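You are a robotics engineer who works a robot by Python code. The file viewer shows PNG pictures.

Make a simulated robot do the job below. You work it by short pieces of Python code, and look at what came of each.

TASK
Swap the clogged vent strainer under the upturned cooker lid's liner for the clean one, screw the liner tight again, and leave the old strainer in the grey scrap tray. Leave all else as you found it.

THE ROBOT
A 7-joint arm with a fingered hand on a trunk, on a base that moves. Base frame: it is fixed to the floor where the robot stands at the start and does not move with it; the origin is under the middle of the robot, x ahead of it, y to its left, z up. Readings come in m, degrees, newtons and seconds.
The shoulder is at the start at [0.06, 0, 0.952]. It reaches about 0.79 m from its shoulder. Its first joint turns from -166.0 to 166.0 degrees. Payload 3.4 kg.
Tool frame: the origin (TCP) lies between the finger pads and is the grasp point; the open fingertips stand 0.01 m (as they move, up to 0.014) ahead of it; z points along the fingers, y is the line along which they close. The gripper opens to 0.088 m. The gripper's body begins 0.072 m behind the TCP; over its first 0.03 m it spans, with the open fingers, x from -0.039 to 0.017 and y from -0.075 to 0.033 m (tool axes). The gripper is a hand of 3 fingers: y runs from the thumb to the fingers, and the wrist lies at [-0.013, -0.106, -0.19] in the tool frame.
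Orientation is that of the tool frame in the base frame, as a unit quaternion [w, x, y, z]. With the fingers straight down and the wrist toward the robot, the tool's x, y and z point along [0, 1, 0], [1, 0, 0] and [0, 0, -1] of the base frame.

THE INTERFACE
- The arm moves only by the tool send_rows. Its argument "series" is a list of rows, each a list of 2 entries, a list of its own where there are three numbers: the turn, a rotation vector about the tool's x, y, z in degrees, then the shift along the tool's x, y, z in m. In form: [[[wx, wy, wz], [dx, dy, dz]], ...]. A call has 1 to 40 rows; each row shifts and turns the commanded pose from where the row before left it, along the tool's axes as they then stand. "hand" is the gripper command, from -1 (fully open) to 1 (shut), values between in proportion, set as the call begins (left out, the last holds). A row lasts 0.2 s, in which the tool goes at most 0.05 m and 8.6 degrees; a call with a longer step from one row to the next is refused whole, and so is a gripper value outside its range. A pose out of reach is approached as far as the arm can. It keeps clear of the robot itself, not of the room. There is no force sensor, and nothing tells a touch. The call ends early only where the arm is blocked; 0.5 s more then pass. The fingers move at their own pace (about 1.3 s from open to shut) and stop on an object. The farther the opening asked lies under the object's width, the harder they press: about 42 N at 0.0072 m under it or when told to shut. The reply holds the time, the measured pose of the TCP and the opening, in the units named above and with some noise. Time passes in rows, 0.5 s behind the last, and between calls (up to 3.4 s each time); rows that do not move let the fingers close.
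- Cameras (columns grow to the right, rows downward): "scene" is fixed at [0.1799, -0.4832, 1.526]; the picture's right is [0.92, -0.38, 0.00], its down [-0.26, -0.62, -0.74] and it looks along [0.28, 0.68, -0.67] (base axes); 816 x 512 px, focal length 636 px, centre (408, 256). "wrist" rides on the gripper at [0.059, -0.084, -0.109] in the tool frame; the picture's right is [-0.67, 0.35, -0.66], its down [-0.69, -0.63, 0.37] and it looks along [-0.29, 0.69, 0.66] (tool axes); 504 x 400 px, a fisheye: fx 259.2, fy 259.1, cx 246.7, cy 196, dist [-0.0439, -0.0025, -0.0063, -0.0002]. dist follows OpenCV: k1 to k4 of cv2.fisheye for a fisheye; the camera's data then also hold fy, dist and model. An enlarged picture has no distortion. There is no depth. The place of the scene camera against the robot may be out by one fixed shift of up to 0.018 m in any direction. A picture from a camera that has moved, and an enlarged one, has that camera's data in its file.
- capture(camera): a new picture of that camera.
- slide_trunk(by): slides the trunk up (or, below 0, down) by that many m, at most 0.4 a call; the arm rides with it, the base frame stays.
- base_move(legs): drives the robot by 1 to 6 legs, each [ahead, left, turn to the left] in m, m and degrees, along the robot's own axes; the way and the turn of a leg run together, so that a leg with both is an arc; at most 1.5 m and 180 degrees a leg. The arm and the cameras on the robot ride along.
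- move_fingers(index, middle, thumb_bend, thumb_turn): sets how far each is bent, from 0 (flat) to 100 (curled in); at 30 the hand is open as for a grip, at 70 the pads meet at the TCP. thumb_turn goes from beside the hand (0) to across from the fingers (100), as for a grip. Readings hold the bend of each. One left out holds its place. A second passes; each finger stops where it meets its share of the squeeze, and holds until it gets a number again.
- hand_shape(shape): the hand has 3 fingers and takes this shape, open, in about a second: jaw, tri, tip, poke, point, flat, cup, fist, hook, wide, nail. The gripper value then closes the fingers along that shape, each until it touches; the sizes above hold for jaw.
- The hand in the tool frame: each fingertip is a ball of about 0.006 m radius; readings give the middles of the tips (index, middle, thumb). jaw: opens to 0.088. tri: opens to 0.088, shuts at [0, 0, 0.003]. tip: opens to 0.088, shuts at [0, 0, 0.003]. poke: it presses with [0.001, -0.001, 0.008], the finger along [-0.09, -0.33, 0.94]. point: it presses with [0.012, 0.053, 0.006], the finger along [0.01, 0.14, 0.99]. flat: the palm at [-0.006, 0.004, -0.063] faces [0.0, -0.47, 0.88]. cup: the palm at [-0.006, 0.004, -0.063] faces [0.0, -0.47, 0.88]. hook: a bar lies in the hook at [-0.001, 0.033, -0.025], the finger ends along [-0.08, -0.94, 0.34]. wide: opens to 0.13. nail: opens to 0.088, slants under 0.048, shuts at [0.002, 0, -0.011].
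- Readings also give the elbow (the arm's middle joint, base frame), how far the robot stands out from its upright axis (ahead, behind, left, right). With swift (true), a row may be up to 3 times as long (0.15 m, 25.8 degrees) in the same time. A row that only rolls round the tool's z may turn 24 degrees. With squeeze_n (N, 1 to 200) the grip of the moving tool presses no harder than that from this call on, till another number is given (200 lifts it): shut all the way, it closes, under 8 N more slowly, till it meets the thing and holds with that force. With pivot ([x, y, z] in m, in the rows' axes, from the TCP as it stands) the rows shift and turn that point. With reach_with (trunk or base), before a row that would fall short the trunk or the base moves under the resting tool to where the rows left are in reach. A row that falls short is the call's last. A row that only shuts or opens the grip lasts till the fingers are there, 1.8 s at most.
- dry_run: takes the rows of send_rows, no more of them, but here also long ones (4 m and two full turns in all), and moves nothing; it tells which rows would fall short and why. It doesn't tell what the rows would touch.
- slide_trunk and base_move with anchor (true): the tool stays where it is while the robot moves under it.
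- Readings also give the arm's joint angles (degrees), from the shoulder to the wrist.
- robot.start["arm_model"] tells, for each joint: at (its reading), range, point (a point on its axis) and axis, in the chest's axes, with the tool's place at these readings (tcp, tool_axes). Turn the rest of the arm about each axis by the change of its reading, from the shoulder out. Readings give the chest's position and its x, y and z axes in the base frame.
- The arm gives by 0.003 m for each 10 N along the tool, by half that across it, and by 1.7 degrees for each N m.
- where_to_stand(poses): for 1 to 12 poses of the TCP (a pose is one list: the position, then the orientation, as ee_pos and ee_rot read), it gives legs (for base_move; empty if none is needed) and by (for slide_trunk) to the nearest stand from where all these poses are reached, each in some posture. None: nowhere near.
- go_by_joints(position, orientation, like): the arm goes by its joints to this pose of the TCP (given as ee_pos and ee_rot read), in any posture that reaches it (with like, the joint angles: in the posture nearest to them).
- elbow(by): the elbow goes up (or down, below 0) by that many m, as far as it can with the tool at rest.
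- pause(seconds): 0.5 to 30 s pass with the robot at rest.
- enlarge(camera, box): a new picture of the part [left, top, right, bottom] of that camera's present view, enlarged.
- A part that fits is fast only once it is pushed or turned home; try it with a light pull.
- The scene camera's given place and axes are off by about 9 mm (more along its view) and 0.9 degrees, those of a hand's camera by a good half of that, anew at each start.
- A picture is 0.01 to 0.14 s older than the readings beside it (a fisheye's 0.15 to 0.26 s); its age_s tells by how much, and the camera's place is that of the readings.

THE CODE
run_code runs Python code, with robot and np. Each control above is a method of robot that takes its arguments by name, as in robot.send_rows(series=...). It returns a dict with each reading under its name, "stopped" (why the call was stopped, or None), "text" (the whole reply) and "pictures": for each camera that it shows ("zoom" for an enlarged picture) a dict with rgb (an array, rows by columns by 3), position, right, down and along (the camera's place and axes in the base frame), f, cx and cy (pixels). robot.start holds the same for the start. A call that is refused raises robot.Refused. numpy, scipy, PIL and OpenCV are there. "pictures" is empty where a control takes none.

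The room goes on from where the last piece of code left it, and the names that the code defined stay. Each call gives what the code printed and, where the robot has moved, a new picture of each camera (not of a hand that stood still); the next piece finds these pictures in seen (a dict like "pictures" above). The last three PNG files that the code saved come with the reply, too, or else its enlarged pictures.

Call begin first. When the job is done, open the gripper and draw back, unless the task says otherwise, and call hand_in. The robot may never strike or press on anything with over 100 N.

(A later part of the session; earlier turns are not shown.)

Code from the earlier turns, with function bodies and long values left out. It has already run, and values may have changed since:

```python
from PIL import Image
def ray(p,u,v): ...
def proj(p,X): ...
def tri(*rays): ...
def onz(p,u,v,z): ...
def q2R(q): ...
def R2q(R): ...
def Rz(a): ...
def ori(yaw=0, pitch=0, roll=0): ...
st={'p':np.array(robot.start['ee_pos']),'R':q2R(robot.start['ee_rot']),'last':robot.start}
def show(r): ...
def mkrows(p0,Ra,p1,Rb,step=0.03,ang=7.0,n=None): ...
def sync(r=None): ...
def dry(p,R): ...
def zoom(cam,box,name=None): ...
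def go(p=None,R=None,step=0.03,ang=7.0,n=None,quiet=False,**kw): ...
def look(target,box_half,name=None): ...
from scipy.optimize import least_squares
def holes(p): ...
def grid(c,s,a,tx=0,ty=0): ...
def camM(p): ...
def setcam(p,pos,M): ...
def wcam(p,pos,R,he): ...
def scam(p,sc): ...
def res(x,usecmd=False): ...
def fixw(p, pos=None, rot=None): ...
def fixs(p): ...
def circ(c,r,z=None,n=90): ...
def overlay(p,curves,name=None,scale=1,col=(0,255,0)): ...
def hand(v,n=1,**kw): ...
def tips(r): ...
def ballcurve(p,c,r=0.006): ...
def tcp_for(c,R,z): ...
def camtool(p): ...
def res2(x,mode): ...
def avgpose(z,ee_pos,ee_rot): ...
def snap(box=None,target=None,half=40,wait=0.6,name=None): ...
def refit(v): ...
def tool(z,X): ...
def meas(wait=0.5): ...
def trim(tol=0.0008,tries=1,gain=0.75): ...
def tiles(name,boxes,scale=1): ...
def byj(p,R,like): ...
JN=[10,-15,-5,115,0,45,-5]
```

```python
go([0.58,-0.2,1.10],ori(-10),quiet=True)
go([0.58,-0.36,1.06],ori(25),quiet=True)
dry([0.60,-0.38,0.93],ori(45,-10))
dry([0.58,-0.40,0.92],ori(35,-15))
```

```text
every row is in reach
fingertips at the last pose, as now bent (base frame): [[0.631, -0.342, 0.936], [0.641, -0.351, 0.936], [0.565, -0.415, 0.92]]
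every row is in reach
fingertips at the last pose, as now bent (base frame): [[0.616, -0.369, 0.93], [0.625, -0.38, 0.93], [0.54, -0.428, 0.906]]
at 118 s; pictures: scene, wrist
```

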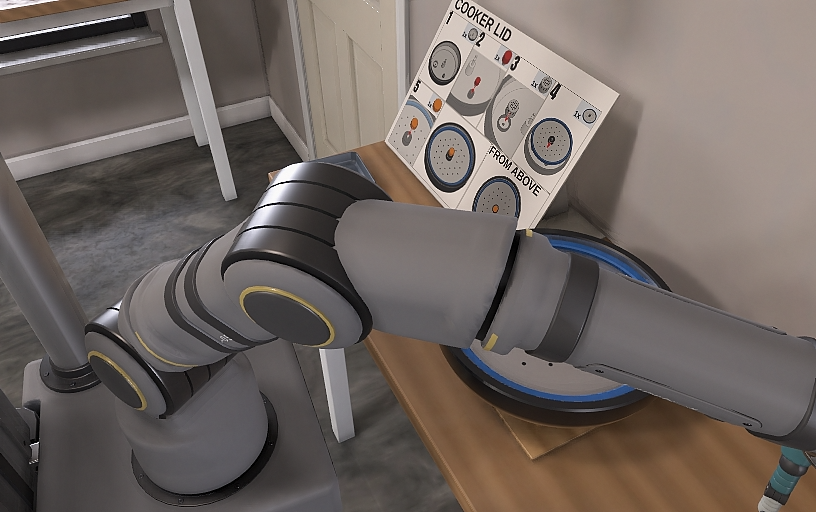

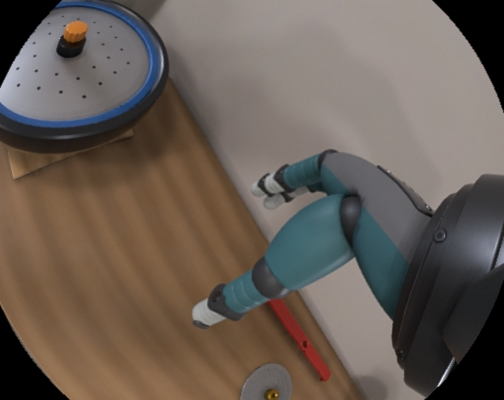

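```python
go([0.60,-0.39,0.935],ori(40,-10),step=0.025)
z=snap([20,0,220,200],name='a.png')
```

```text
t 120.0 pos [ 0.5985 -0.3903  0.9355] ypr [39.8 -9.9 -0. ] w 0.0875 bend [30.0, 30.0, 30.0, 97.0] J [56.5, 68.2, 22.5, 42.4, 27.6, 71.2, -97.1] stop None
   err [-0.0015 -0.0003  0.0005] [-0.09  0.04 -0.25]
at 121 s; pictures: scene, wrist, a.png
```

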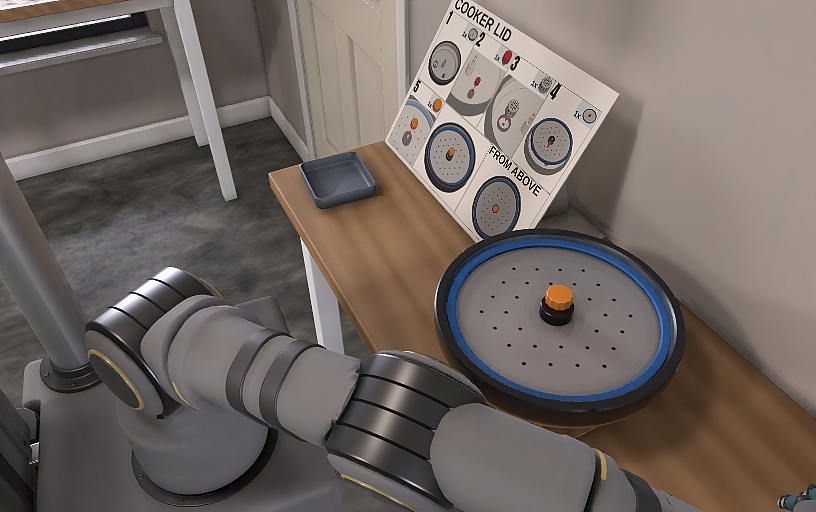

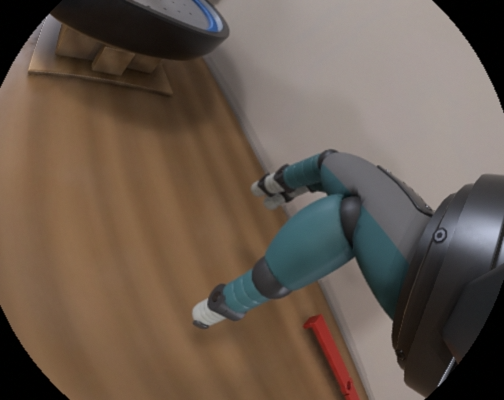

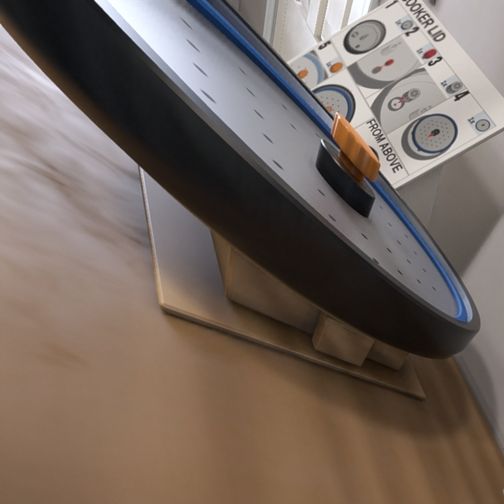

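```python
print(st['last']['elbow'])
go([0.55,-0.36,1.10],ori(10),quiet=True); print(st['last']['elbow'],st['last']['joint angles'])
go([0.30,-0.48,1.12],ori(-50,25),quiet=True); print(st['last']['elbow'],st['last']['joint angles'])
def scan():
    boxes=[[u,v,u+100,v+100] for u in range(10,410,90) for v in range(0,301,75) if not(u>330 and 150<v)]
    return tiles('',boxes)
def ortho(zs,xr=(-0.7,1.0),yr=(-1.6,1.0),res=0.002,z=0.018):
    xs=np.arange(xr[1],xr[0],-res);ys=np.arange(yr[1],yr[0],-res)
    X,Y=np.meshgrid(xs,ys,indexing='ij');Pn=np.stack([X,Y,X*0+z],-1).reshape(-1,3)
    out=np.zeros((len(Pn),3),np.uint8);best=np.full(len(Pn),1e9)
    for p in zs:
        d=(Pn-p['position'])@p['along']; uv=proj(p,Pn);h,w=p['rgb'].shape[:2]
        k=(d>0)&(uv[:,0]>1)&(uv[:,0]<w-1)&(uv[:,1]>1)&(uv[:,1]<h-1)
        sc=np.hypot(uv[:,0]-w/2,uv[:,1]-h/2);k&=sc<best
        out[k]=p['rgb'][uv[k,1].astype(int),uv[k,0].astype(int)];best[k]=sc[k]
    return out.reshape(len(xs),len(ys),3)
wf,zs=scan()
im=ortho(zs); Image.fromarray(np.clip(im*1.4,0,255).astype(np.uint8)).save('a.png')
```

```text
[0.2751, -0.2782, 1.1658]
[0.2153, -0.1837, 1.3257] [56.4, 25.0, 16.0, 78.0, 26.7, 57.2, -63.5]
[0.1783, -0.1846, 1.3369] [63.3, 19.6, -7.7, 76.0, 7.0, 73.2, -21.7]
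at 125 s; pictures: scene, wrist, a.png
```

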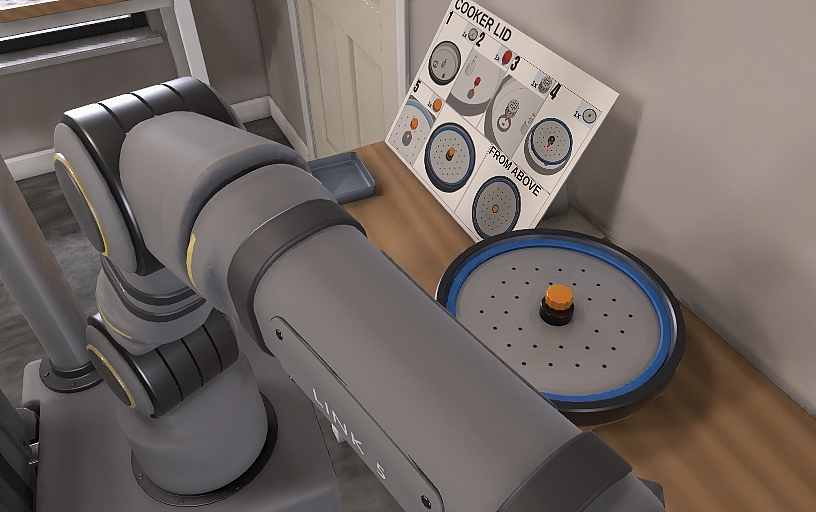

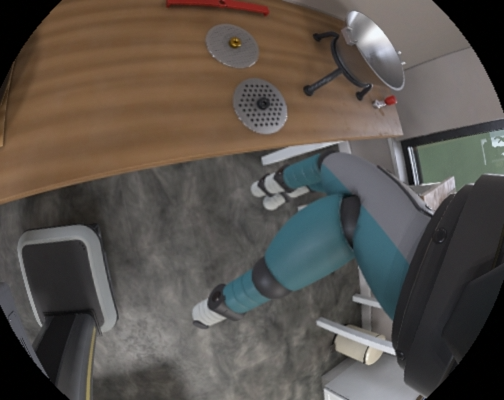

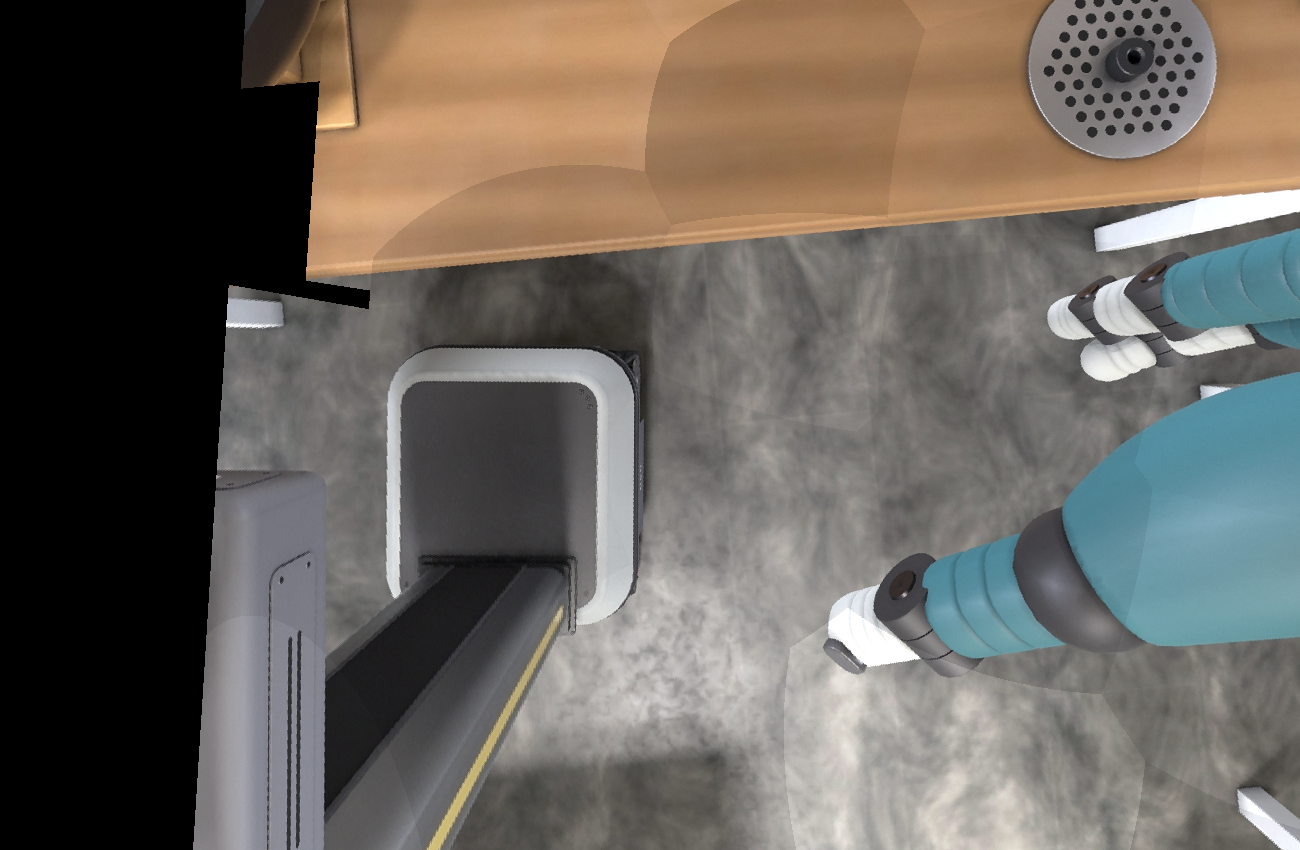

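```python
dry([0.12,-0.55,1.12],ori(-110,15))
go([0.12,-0.55,1.12],ori(-110,15))
wf2,zs2=scan()
im=ortho(zs2,xr=(-1.6,0.9),yr=(-2.4,0.4),res=0.0022); Image.fromarray(np.clip(im*1.3,0,255).astype(np.uint8)).save('a.png')
```

```text
every row is in reach
fingertips at the last pose, as now bent (base frame): [[0.108, -0.595, 1.105], [0.095, -0.591, 1.104], [0.136, -0.504, 1.132]]
t 127.8 pos [ 0.1185 -0.5505  1.1206] ypr [-110.    15.1    0.1] w 0.0875 bend [30.0, 30.0, 30.0, 97.0] J [73.7, 18.1, -21.1, 80.6, 0.3, 61.3, 17.1] stop None
   err [-0.0015 -0.0005  0.0006] [ 0.03 -0.16 -0.01]
at 128 s; pictures: scene, wrist, a.png
```

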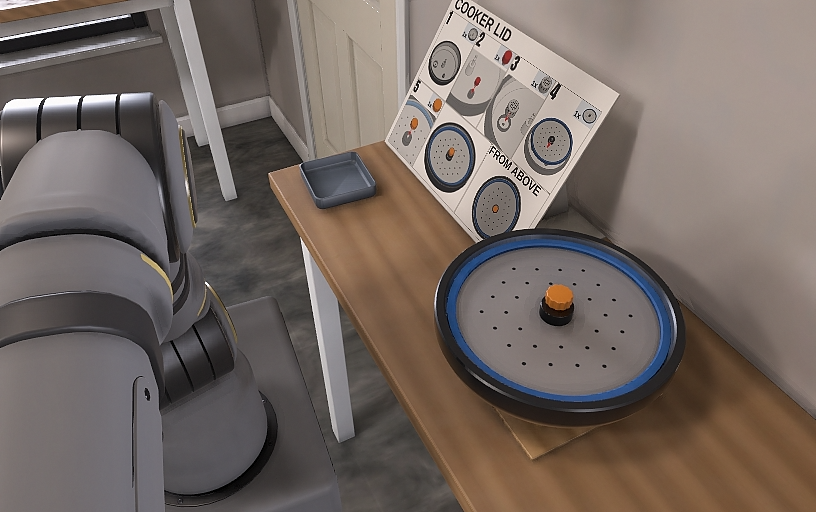

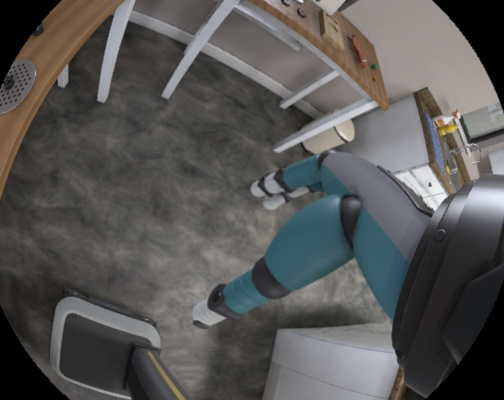

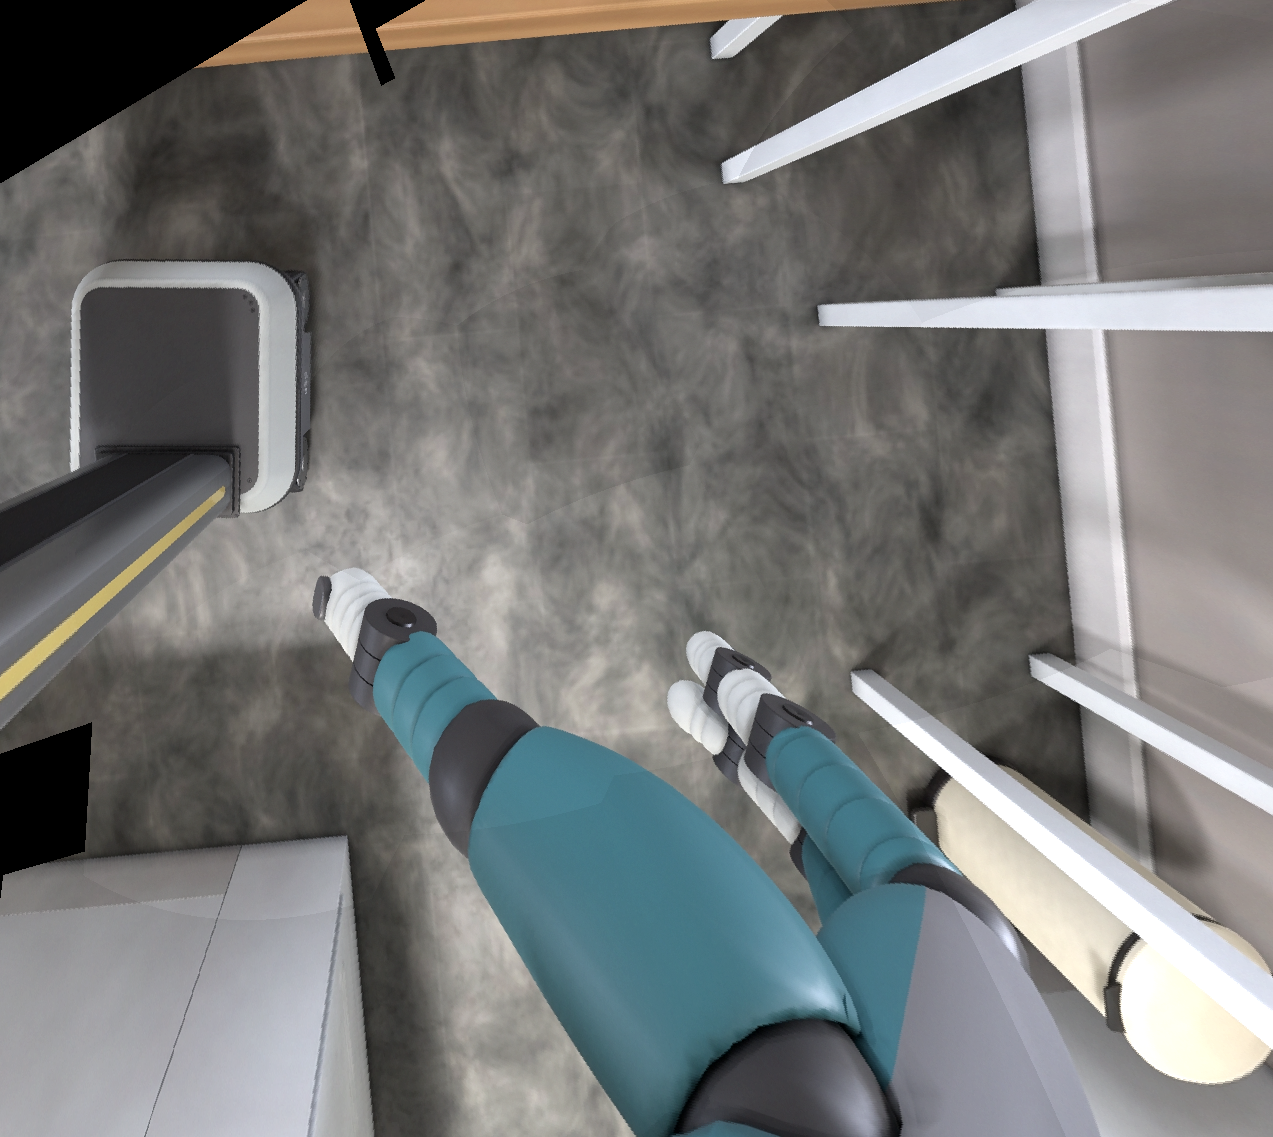

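```python
go([0.38,-0.42,1.15],ori(-45,15),quiet=True)
go([0.48,-0.07,1.17],ori(5,15),quiet=True); print(st['last']['joint angles'])
go([0.38,0.25,1.17],ori(60,15),quiet=True); print(st['last']['joint angles'])
go([0.15,0.40,1.15],ori(100,15),quiet=True); print(st['last']['joint angles'])
wf3,zs3=scan()
im=ortho(zs3,xr=(-1.4,1.0),yr=(-0.4,2.2),res=0.0022); Image.fromarray(np.clip(im*1.3,0,255).astype(np.uint8)).save('a.png')
```

```text
[31.6, -11.4, 24.9, 103.3, 9.6, 65.6, -13.6]
[2.7, 4.4, 54.7, 90.4, -0.4, 65.3, -8.9]
[-42.0, 28.9, 62.3, 74.0, -25.5, 69.6, 0.2]
at 141 s; pictures: scene, wrist, a.png
```

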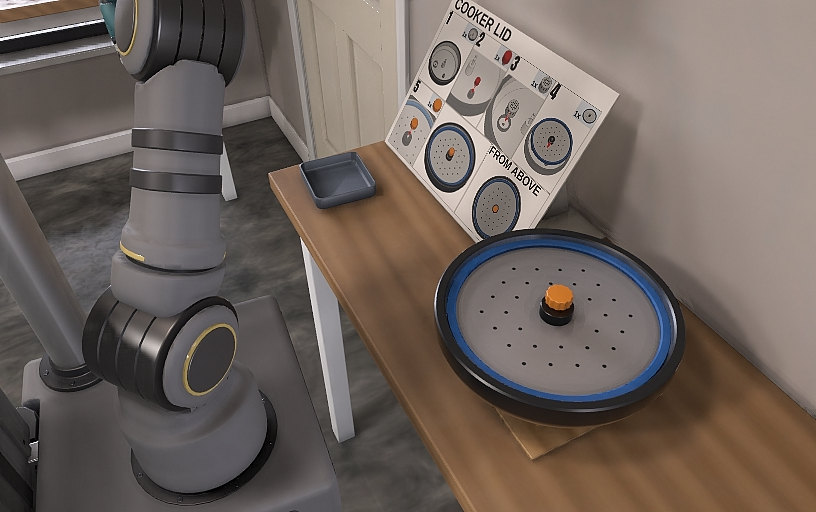

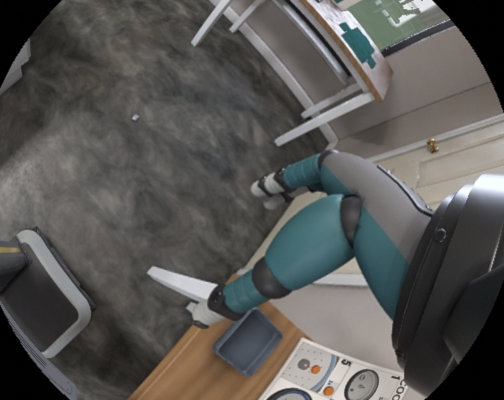

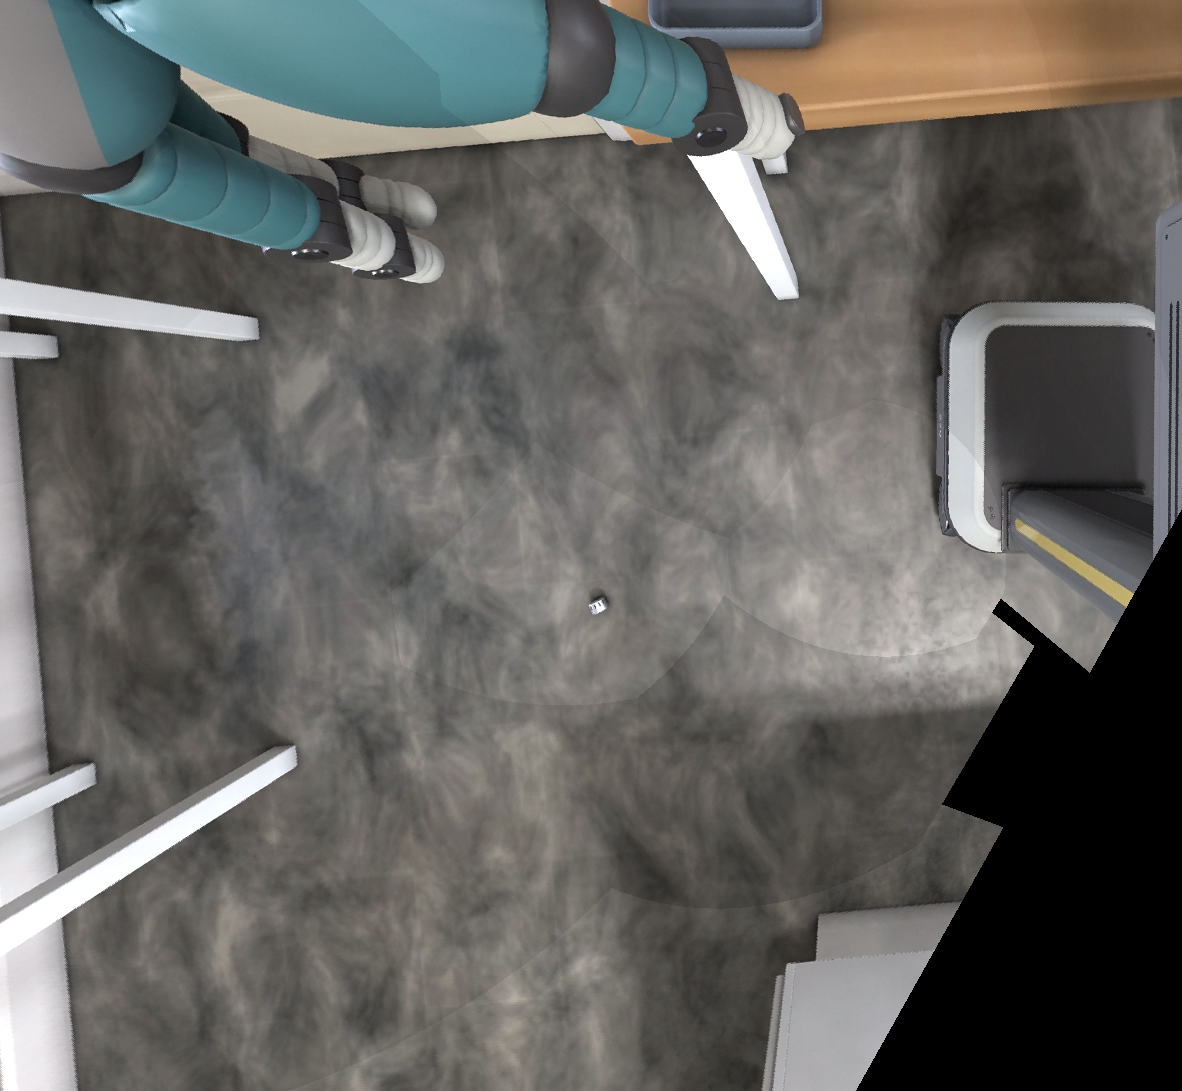

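```python
FS=np.array([-0.331,0.884,0.018])
z=snap(target=FS,half=14,name='a.png'); ZF0=z
for pit in (0,-30,30):
    print(pit,robot.where_to_stand(poses=[[-0.331,0.884,0.02]+R2q(ori(100,pit)),[-0.331,0.884,0.15]+R2q(ori(100,pit))])['text'])
for sh in ('tri','tip','jaw'):
    r=robot.hand_shape(shape=sh); print(sh,r['fingertips'],r['bend']); hand(0.1)
hand(-1)
```

```text
0 legs: [[-0.3, 0.6, 0.0], [0.0, 0.0, 15.0]]
by: -0.5
-30 legs: None
by: None
30 legs: [[-0.45, 0.675, 0.0]]
by: -0.5
tri [[0.0073, 0.0482, 0.0031], [-0.0079, 0.0504, 0.003], [0.0, -0.0505, 0.0005]] [31.0, 30.0, 30.0, 97.0]
hand 0.1 w 0.0394 bend [52.0, 52.0, 53.0, 100.0] tips [[0.007, 0.0257, 0.0032], [-0.0072, 0.0257, 0.0036], [0.0, -0.0258, 0.0023]] pos [0.1489, 0.4015, 1.1503] None
tip [[0.0, 0.0475, 0.0017], [-0.0082, -0.0035, -0.0375], [0.0003, -0.0485, 0.0007]] [32.0, 91.0, 35.0, 99.0]
hand 0.1 w 0.0392 bend [52.0, 93.0, 52.0, 100.0] tips [[-0.0006, 0.025, 0.0032], [-0.0076, -0.0016, -0.0401], [0.0, -0.025, 0.0017]] pos [0.1489, 0.4015, 1.1503] None
jaw [[0.0037, 0.0493, 0.0018], [-0.0086, 0.0472, 0.0031], [-0.0003, -0.0488, 0.0014]] [32.0, 33.0, 34.0, 97.0]
hand 0.1 w 0.0402 bend [52.0, 52.0, 52.0, 100.0] tips [[0.0052, 0.0245, 0.0025], [-0.0093, 0.0262, 0.003], [0.0003, -0.0264, 0.0033]] pos [0.1489, 0.4015, 1.1503] None
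hand -1 w 0.0857 bend [30.0, 30.0, 20.0, 100.0] tips [[0.0049, 0.0487, 0.0023], [-0.0094, 0.0503, 0.0046], [0.0, -0.0506, 0.001]] pos [0.1489, 0.4015, 1.1503] None
at 151 s; pictures: scene, wrist, a.png
```

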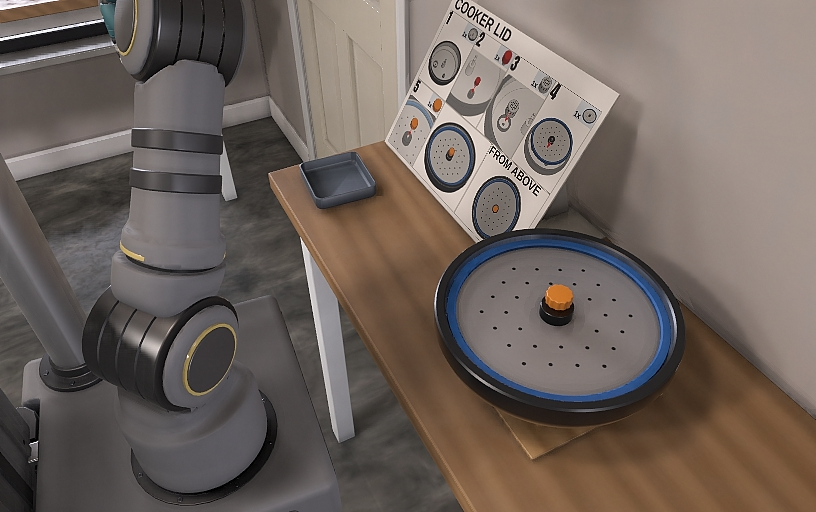

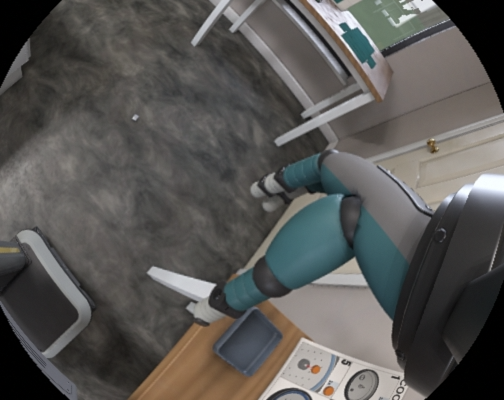

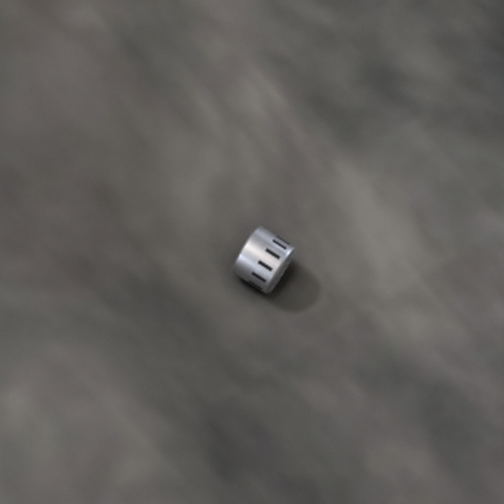

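```python
A=onz(ZF0,250,251,0.018);B=onz(ZF0,281,271,0.018);print(A,B,np.degrees(np.arctan2(*(B-A)[1::-1])),np.linalg.norm(B-A))
FS=(A+B)/2;print(FS)
print(st['last']['text'])
```

```text
[-0.3405  0.8801  0.018 ] [-0.3212  0.8889  0.018 ] 24.506890348773112 0.021223314628564315
[-0.3309  0.8845  0.018 ]
time_s: 150.7
ee_pos: [0.1489, 0.4015, 1.1503]
ee_rot: [0.012, -0.087, 0.987, -0.132]
gripper_width: 0.0857
shape: jaw
bend: [30.0, 30.0, 20.0, 100.0]
fingertips: [[0.0049, 0.0487, 0.0023], [-0.0094, 0.0503, 0.0046], [0.0, -0.0506, 0.001]]
joint angles: [-41.9, 28.8, 62.3, 74.1, -25.4, 69.5, 0.2]
elbow: [0.2093, 0.0424, 1.3235]
joints allow a turn about the tool's z of: [90.0, -60.0]
trunk travel left (down, up): [-0.575, 0.015]
robot x, y, heading: [0.0674, -0.0734, -0.1]
stands out: [0.279, 0.279, 0.546, 0.279]
chest position: [0.0678, -0.0714, 1.1021]
chest axes: [[1.0, -0.0018, 0.0007], [0.0018, 1.0, -0.0013], [-0.0007, 0.0013, 1.0]]
at 151 s; pictures: none, as the robot has not moved
```

```python
r=robot.base_move(legs=[[-0.22,0.08,0]]); st['last']=r; sync(); show(r); print(r['robot x, y, heading'])
r=robot.base_move(legs=[[0,0,114.5]],anchor=True); st['last']=r; sync(); print(r['text'])
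```

```text
t 152.7 pos [-0.0656  0.4795  1.1487] ypr [100.2  15.1  -0.2] w 0.0825 bend [30.0, 30.0, 35.0, 97.0] J [-42.0, 28.8, 62.3, 74.1, -25.4, 69.5, 0.2] stop None
[-0.146, 0.0046, -0.0]
time_s: 168.9
ee_pos: [-0.0665, 0.4786, 1.1509]
ee_rot: [0.012, -0.091, 0.987, -0.131]
gripper_width: 0.0825
shape: jaw
bend: [30.0, 30.0, 35.0, 97.0]
fingertips: [[0.0049, 0.0487, 0.0023], [-0.0094, 0.0503, 0.0046], [0.0, -0.0506, 0.001]]
joint angles: [60.4, 10.2, 19.5, 85.1, 7.2, 65.9, -29.5]
elbow: [-0.1354, 0.1303, 1.3518]
trunk travel left (down, up): [-0.575, 0.015]
robot x, y, heading: [-0.1466, 0.0076, 114.5]
stands out: [0.465, 0.27, 0.277, 0.325]
chest position: [-0.145, 0.0055, 1.1019]
chest axes: [[-0.415, 0.9098, 0.0005], [-0.9098, -0.415, -0.0001], [0.0001, -0.0005, 1.0]]
at 169 s; pictures: scene, wrist
```

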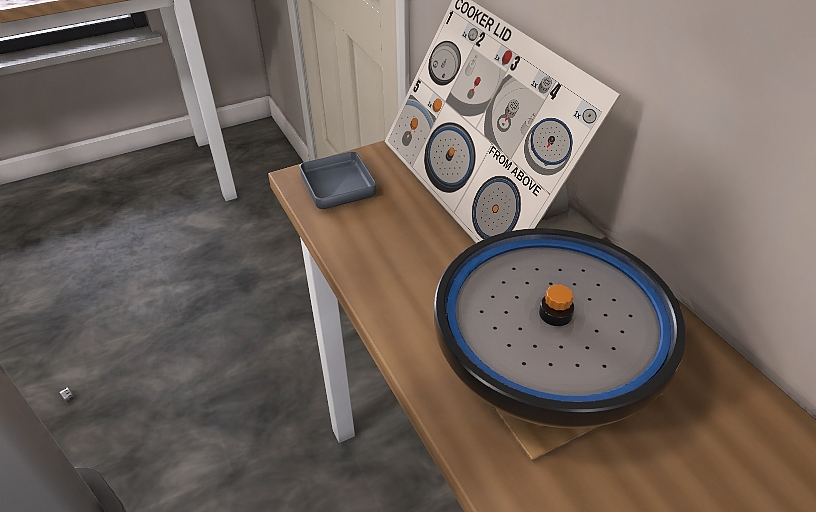

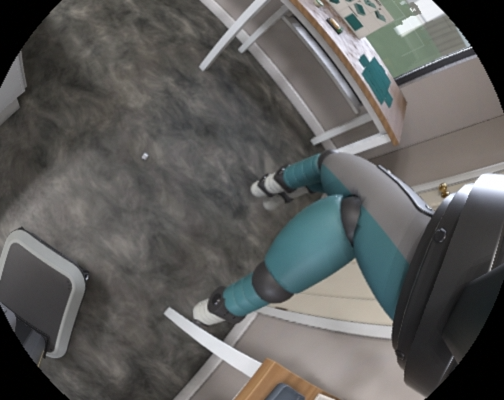

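```python
HD=114.5
def rob(r=None):
    r=r or st['last']; return np.array(r['robot x, y, heading'])
def rf(a,l,z):
    x,y,h=rob(); return np.array([x,y,0])+Rz(h).apply([a,l,z])
go(rf(0.45,0,1.08),ori(HD,10))
x,y,h=rob(); tgt=FS[:2]-0.50*np.array([np.cos(np.radians(HD)),np.sin(np.radians(HD))])
d=Rz(-h).apply(np.r_[tgt-[x,y],0]); print(d)
r=robot.base_move(legs=[[float(d[0]),float(d[1]),0]]); st['last']=r; sync(); show(r); print(rob())
r=robot.slide_trunk(by=-0.3); r=robot.slide_trunk(by=-0.25); st['last']=r; sync(); print(r['text'])
```

```text
t 171.5 pos [-0.33    0.414   1.0773] ypr [114.3  10.   -0.2] w 0.0825 bend [30.0, 30.0, 35.0, 97.0] J [40.7, -4.8, 36.8, 115.1, 6.2, 42.0, -6.8] stop None
   err [ 0.0032 -0.0031 -0.0027] [ 0.06 -0.18 -0.15]
[ 0.3743 -0.196   0.    ]
t 174.1 pos [-0.305   0.821   1.0781] ypr [114.3  10.   -0.2] w 0.0825 bend [30.0, 30.0, 35.0, 97.0] J [40.8, -4.8, 36.7, 115.1, 6.3, 42.0, -7.0] stop None
[ -0.1232   0.4123 114.6   ]
time_s: 181.9
ee_pos: [-0.3056, 0.8196, 0.5298]
ee_rot: [0.02, -0.21, 0.974, -0.085]
gripper_width: 0.0825
shape: jaw
bend: [30.0, 30.0, 35.0, 97.0]
fingertips: [[0.0049, 0.0487, 0.0023], [-0.0094, 0.0503, 0.0046], [0.0, -0.0506, 0.001]]
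joint angles: [42.1, -4.9, 38.0, 115.1, 6.6, 42.0, -7.1]
elbow: [-0.1658, 0.4768, 0.8135]
trunk travel left (down, up): [-0.025, 0.565]
robot x, y, heading: [-0.1233, 0.4121, 114.6]
stands out: [0.518, 0.268, 0.28, 0.277]
chest position: [-0.1209, 0.4109, 0.5536]
chest axes: [[-0.4149, 0.9099, 0.0005], [-0.9099, -0.4149, -0.0006], [-0.0003, -0.0007, 1.0]]
at 182 s; pictures: scene, wrist
```

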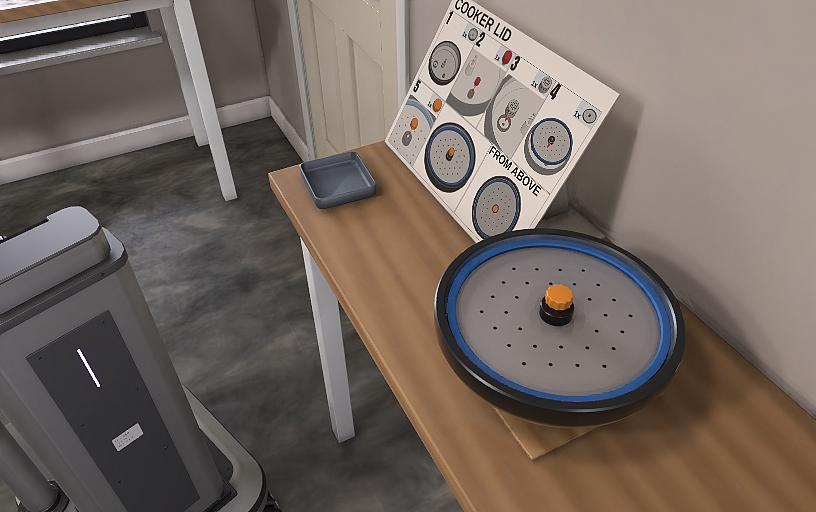

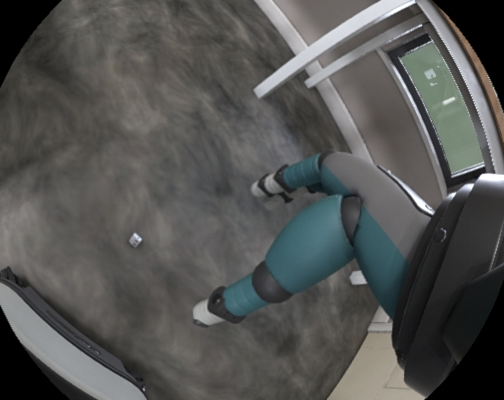

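```python
r=robot.hand_shape(shape='tri')
FV=[]
z=snap(target=FS,half=14); FV.append(z)
go([FS[0],FS[1],0.30]-Rz(HD).apply([0.02,0,0]),ori(HD,10))
for R,off in [(ori(HD,10,30),[0.02,0.05,0.12]),(ori(HD,10,0),[0.03,0.04,0.12])]:
    p=FS-R.apply(off); dry(p,R)
```

```text
t 187.2 pos [-0.3249  0.8656  0.2991] ypr [114.3  10.   -0.2] w 0.0816 bend [31.0, 30.0, 35.0, 97.0] J [10.8, 34.3, 9.4, 114.1, -35.1, 6.2, 30.0] stop None
   err [-0.0023 -0.0007 -0.0009] [ 0.06 -0.18 -0.15]
every row is in reach
fingertips at the last pose, as now bent (base frame): [[-0.274, 0.926, 0.109], [-0.264, 0.931, 0.101], [-0.228, 0.841, 0.125]]
every row is in reach
fingertips at the last pose, as now bent (base frame): [[-0.323, 0.919, 0.129], [-0.311, 0.927, 0.128], [-0.276, 0.835, 0.149]]
at 188 s; pictures: scene, wrist, 305_zoom.png
```

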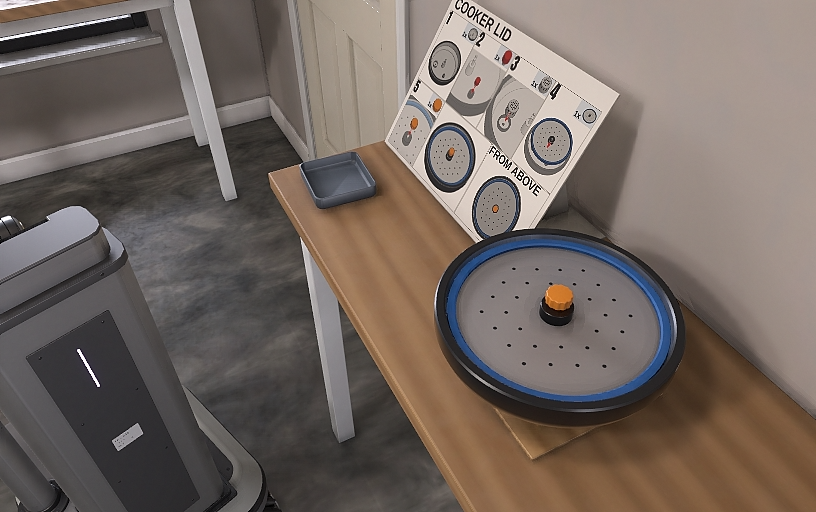

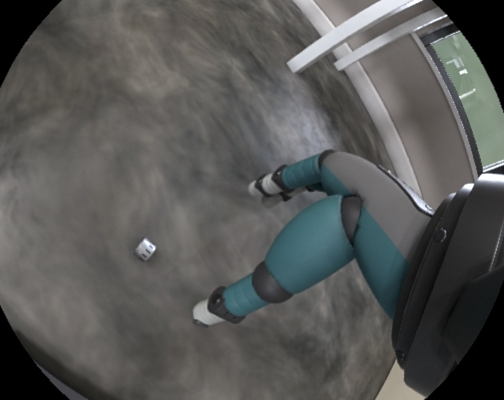

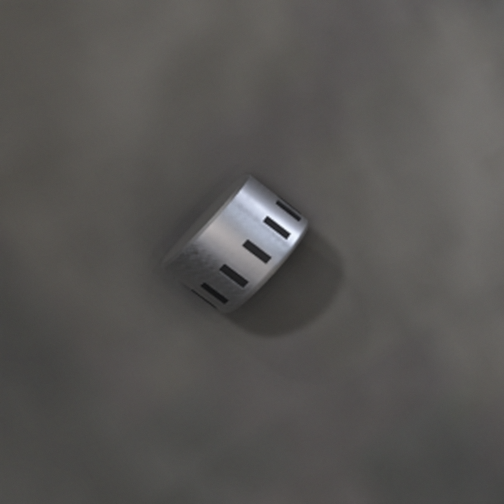

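```python
FV=[]
for R,off in [(ori(HD,10,-15),[0.03,0.04,0.12]),(ori(HD,5,40),[0.02,0.04,0.10])]:
    p=FS-R.apply(off); go(p,R,step=0.025); FV.append(snap(target=FS,half=36))
Image.fromarray(np.hstack([v['rgb'] for v in FV])).save('a.png')
print(st['last']['fingertips'],st['last']['elbow'])
```

```text
t 191.8 pos [-0.3252  0.8664  0.1454] ypr [114.4  10.2 -14.8] w 0.0816 bend [31.0, 30.0, 35.0, 97.0] J [-30.2, 69.5, -26.8, 99.7, -19.8, -8.5, 38.8] stop None
   err [ 0.0001 -0.0009 -0.0013] [-0.26  0.1  -0.13]
t 195.5 pos [-0.2446  0.8888  0.0842] ypr [114.6   5.1  40.2] w 0.0816 bend [31.0, 30.0, 35.0, 97.0] J [31.2, 91.6, -2.4, 68.6, -92.0, -48.8, 85.6] stop None
   err [-0.0004  0.0025 -0.0008] [-0.18  0.18  0.08]
[[0.0069, 0.0473, 0.0028], [-0.0073, 0.0503, 0.0035], [0.0, -0.0506, 0.001]] [-0.1126, 0.7256, 0.5102]
at 197 s; pictures: scene, wrist, a.png
```

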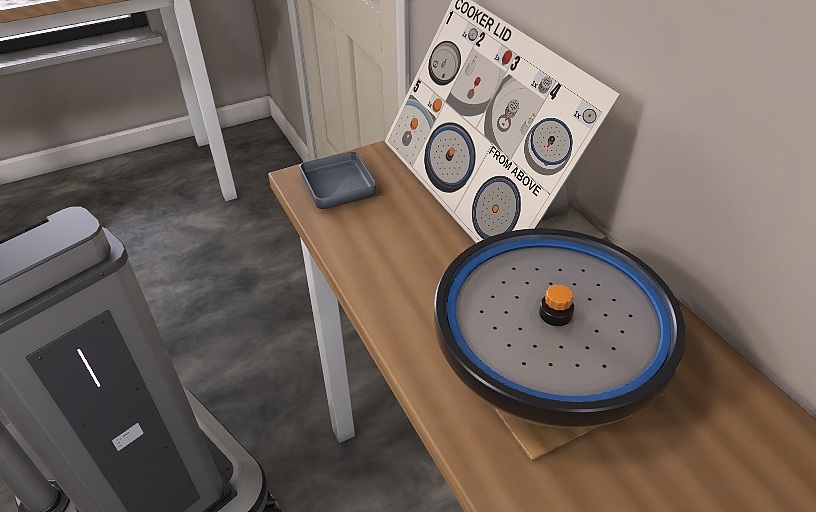

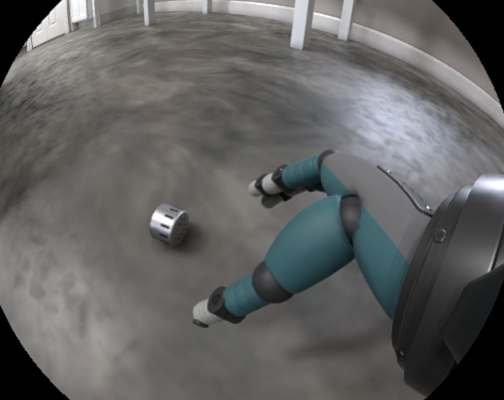

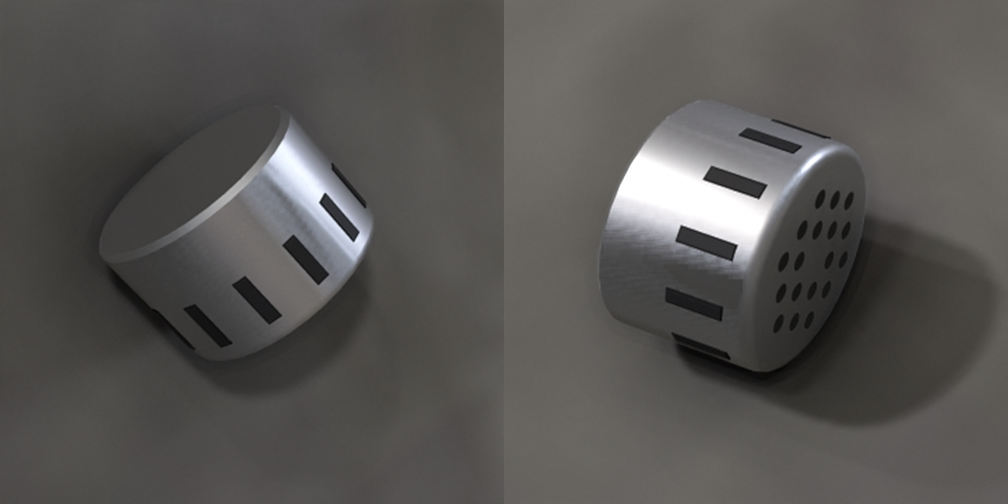

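```python
def circ3(c,n,r,k=60):
    n=np.array(n,float);n/=np.linalg.norm(n);a=np.cross(n,[0.1,0.2,1.]);a/=np.linalg.norm(a);b=np.cross(n,a);t=np.linspace(0,2*np.pi,k)
    return np.array(c)+r*(np.cos(t)[:,None]*a+np.sin(t)[:,None]*b)
from scipy.spatial import cKDTree
def cdist(p,curve,pts):
    uv=proj(p,curve); return cKDTree(uv).query(np.array(pts,float))[0]
bot=[(103,238),(130,197),(180,150),(240,112),(275,108),(281,122),(255,165),(200,212),(150,243),(115,252)]
def f(x):
    c=np.array([x[0],x[1],x[2]]);a=np.array([np.cos(x[3]),np.sin(x[3]),0])
    return np.r_[cdist(FV[0],circ3(c-a*0.0125,a,0.0168,1500),bot),proj(FV[1],c+a*0.0125)-[311,261],(x[2]-0.018)/0.0005]
s=least_squares(f,[FS[0],FS[1],0.018,np.radians(24.5)],x_scale=[.001,.001,.001,.02],diff_step=None,jac='3-point');print(s.x,np.degrees(s.x[3]),s.fun.round(1))
c=s.x[:3];a=np.array([np.cos(s.x[3]),np.sin(s.x[3]),0])
Image.fromarray(np.hstack([overlay(v,[circ3(c-a*0.0113,a,0.018),circ3(c+a*0.0105,a,0.018),c+a*0.0125]) for v in FV])).save('a.png')
```

```text
[-0.3339  0.8804  0.0187  0.4452] 25.50587777903283 [ 1.7  1.1  1.1  0.2  2.6  0.4  0.8  1.2  0.7  0.5 -0.7  2.6  1.3]
at 197 s; pictures: a.png
```

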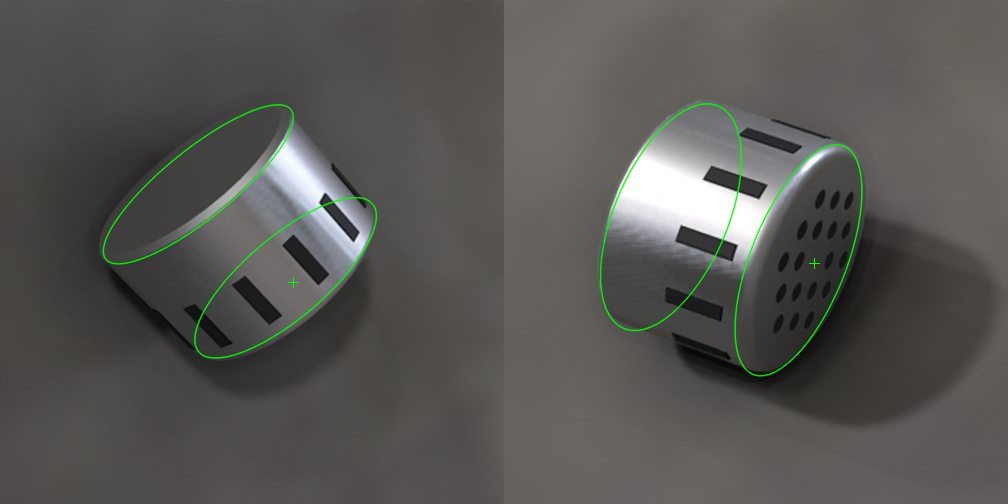

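```python
FC=c.copy();FA=a.copy();HD=115.5
hand(-0.35)
Rg=ori(HD,0,45); gp=FC+FA*0.002; pg=gp-Rg.apply([0,0,0.003])
print(pg,Rg.apply([0,0,1]))
dry(pg,Rg)
go(pg+[0,0,0.045],Rg,step=0.02,quiet=True); trim()
go(pg+[0,0,0.012],Rg,step=0.012,quiet=True); trim()
go(pg,Rg,step=0.006,quiet=True); trim()
z=snap([170,170,310,320])
overlay(z,[ballcurve(z,t) for t in z['tips']]+[circ3(FC-FA*0.0113,FA,0.018),circ3(FC+FA*0.0105,FA,0.018)],'a.png',2); print(z['tips'],tool(z,FC))
```

```text
hand -0.35 w 0.0618 bend [43.0, 43.0, 42.0, 99.0] tips [[0.0071, 0.0344, 0.0041], [-0.0071, 0.0357, 0.0027], [-0.0002, -0.0364, 0.0027]] pos [-0.2447, 0.8891, 0.0842] None
[-0.3302  0.8822  0.0208] [-0.6382 -0.3044 -0.7071]
every row is in reach
fingertips at the last pose, as now bent (base frame): [[-0.353, 0.91, 0.021], [-0.344, 0.915, 0.012], [-0.318, 0.848, 0.017]]
at [-0.3303  0.8816  0.0638] err mm [-0.1 -0.6 -2. ] rot [-0.15  0.33  0.07] J [26.6, 99.8, 4.7, 61.8, -86.3, -47.3, 80.8] w 0.062
at [-0.3299  0.8824  0.0313] err mm [ 0.3  0.2 -1.5] rot [-0.2   0.32  0.04] J [25.1, 109.4, 3.2, 48.6, -87.9, -48.2, 85.6] w 0.062
at [-0.3301  0.8834  0.0217] err mm [0.1 1.2 0.9] rot [ 0.01 -0.15  0.4 ] J [24.5, 113.9, 2.4, 41.7, -88.7, -49.0, 88.5] w 0.062
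[[-0.3525  0.9118  0.0243]
 [-0.3429  0.917   0.0146]
 [-0.3161  0.8487  0.0189]] [ 0.0014 -0.0011  0.0053]
at 209 s; pictures: scene, wrist, a.png
```

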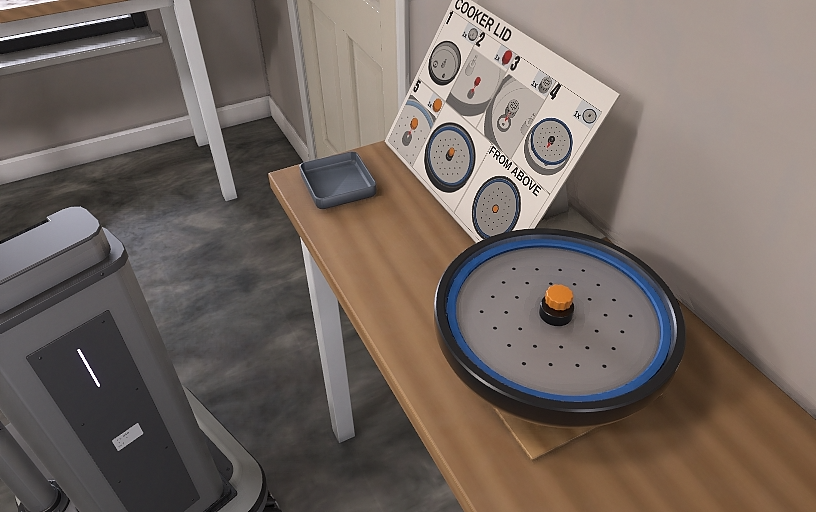

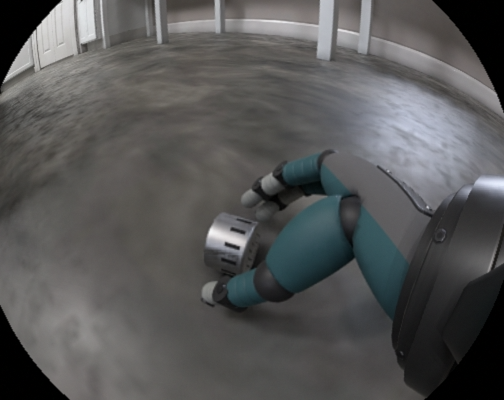

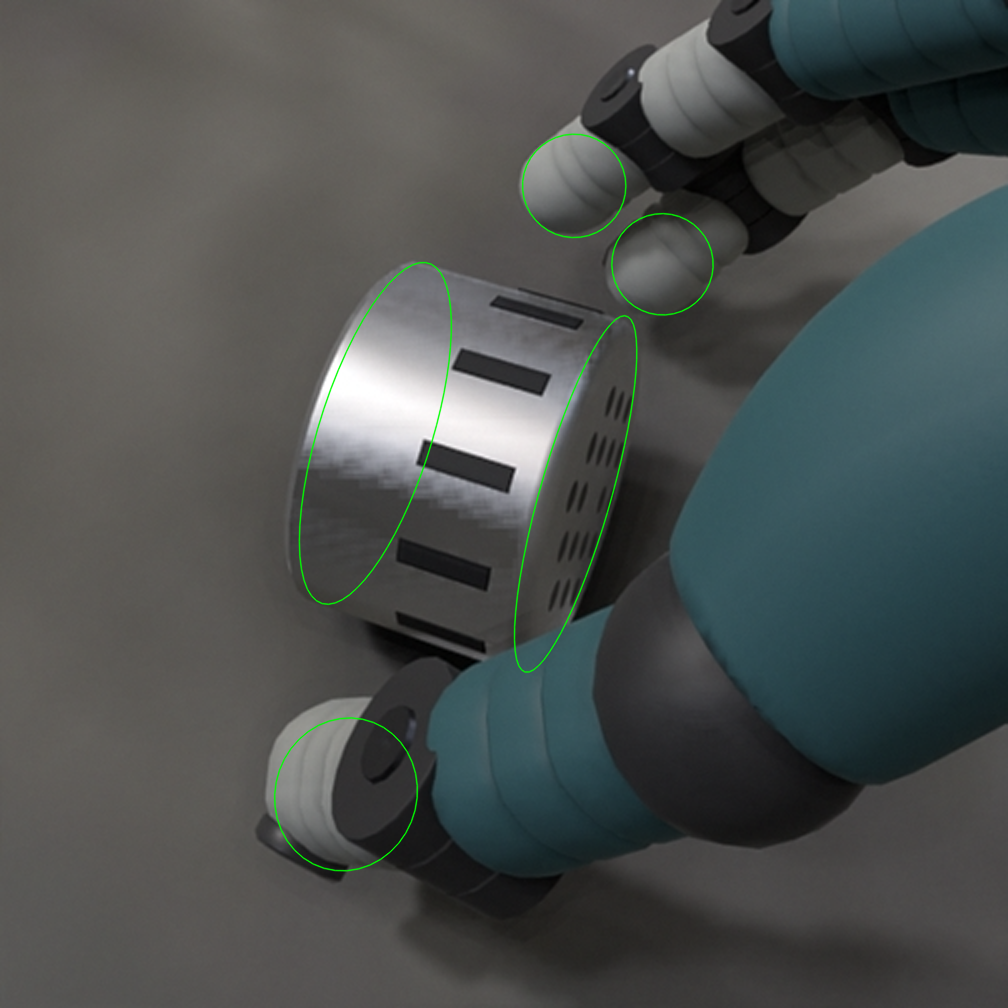

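```python
r=robot.slide_trunk(by=-0.02,anchor=True); st['last']=r; show(r)
st['p']=st['p']+[0,0,-0.0003]; trim(tol=0.0006)
hand(0.28,n=3,squeeze_n=6)
zs_=[]
for i in range(3):
    z=snap([170,170,310,320],wait=0.6 if i==0 else 3); zs_.append(z); print(z['r']['gripper_width'],z['r']['bend'],z['r']['fingertips'])
Image.fromarray(np.hstack([v['rgb'] for v in zs_])).save('a.png')
```

```text
t 210.4 pos [-0.3302  0.8833  0.0207] ypr [115.7  -0.2  44.9] w 0.062 bend [43.0, 43.0, 41.0, 99.0] J [26.3, 108.1, 4.6, 50.4, -89.0, -47.9, 84.8] stop None
at [-0.3289  0.8824  0.0203] err mm [ 1.3  0.2 -0.2] rot [ 0.07 -0.09  0.37] J [26.4, 107.8, 4.7, 51.0, -88.9, -47.9, 84.3] w 0.062
hand 0.28 w 0.032 bend [55.0, 55.0, 56.0, 100.0] tips [[0.0067, 0.0216, 0.0027], [-0.0074, 0.0211, 0.0028], [-0.0006, -0.0238, 0.0032]] pos [-0.3286, 0.882, 0.0203] None
0.0334 [55.0, 55.0, 54.0, 100.0] [[0.0067, 0.0216, 0.0027], [-0.0068, 0.0228, 0.003], [0.0002, -0.0232, 0.0016]]
0.0301 [56.0, 55.0, 56.0, 100.0] [[0.007, 0.0208, 0.0035], [-0.0066, 0.0215, 0.0037], [0.0008, -0.0235, 0.0033]]
0.0293 [56.0, 55.0, 57.0, 100.0] [[0.007, 0.0208, 0.0035], [-0.0066, 0.0215, 0.0037], [0.0001, -0.0225, 0.0036]]
at 220 s; pictures: scene, wrist, a.png
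```

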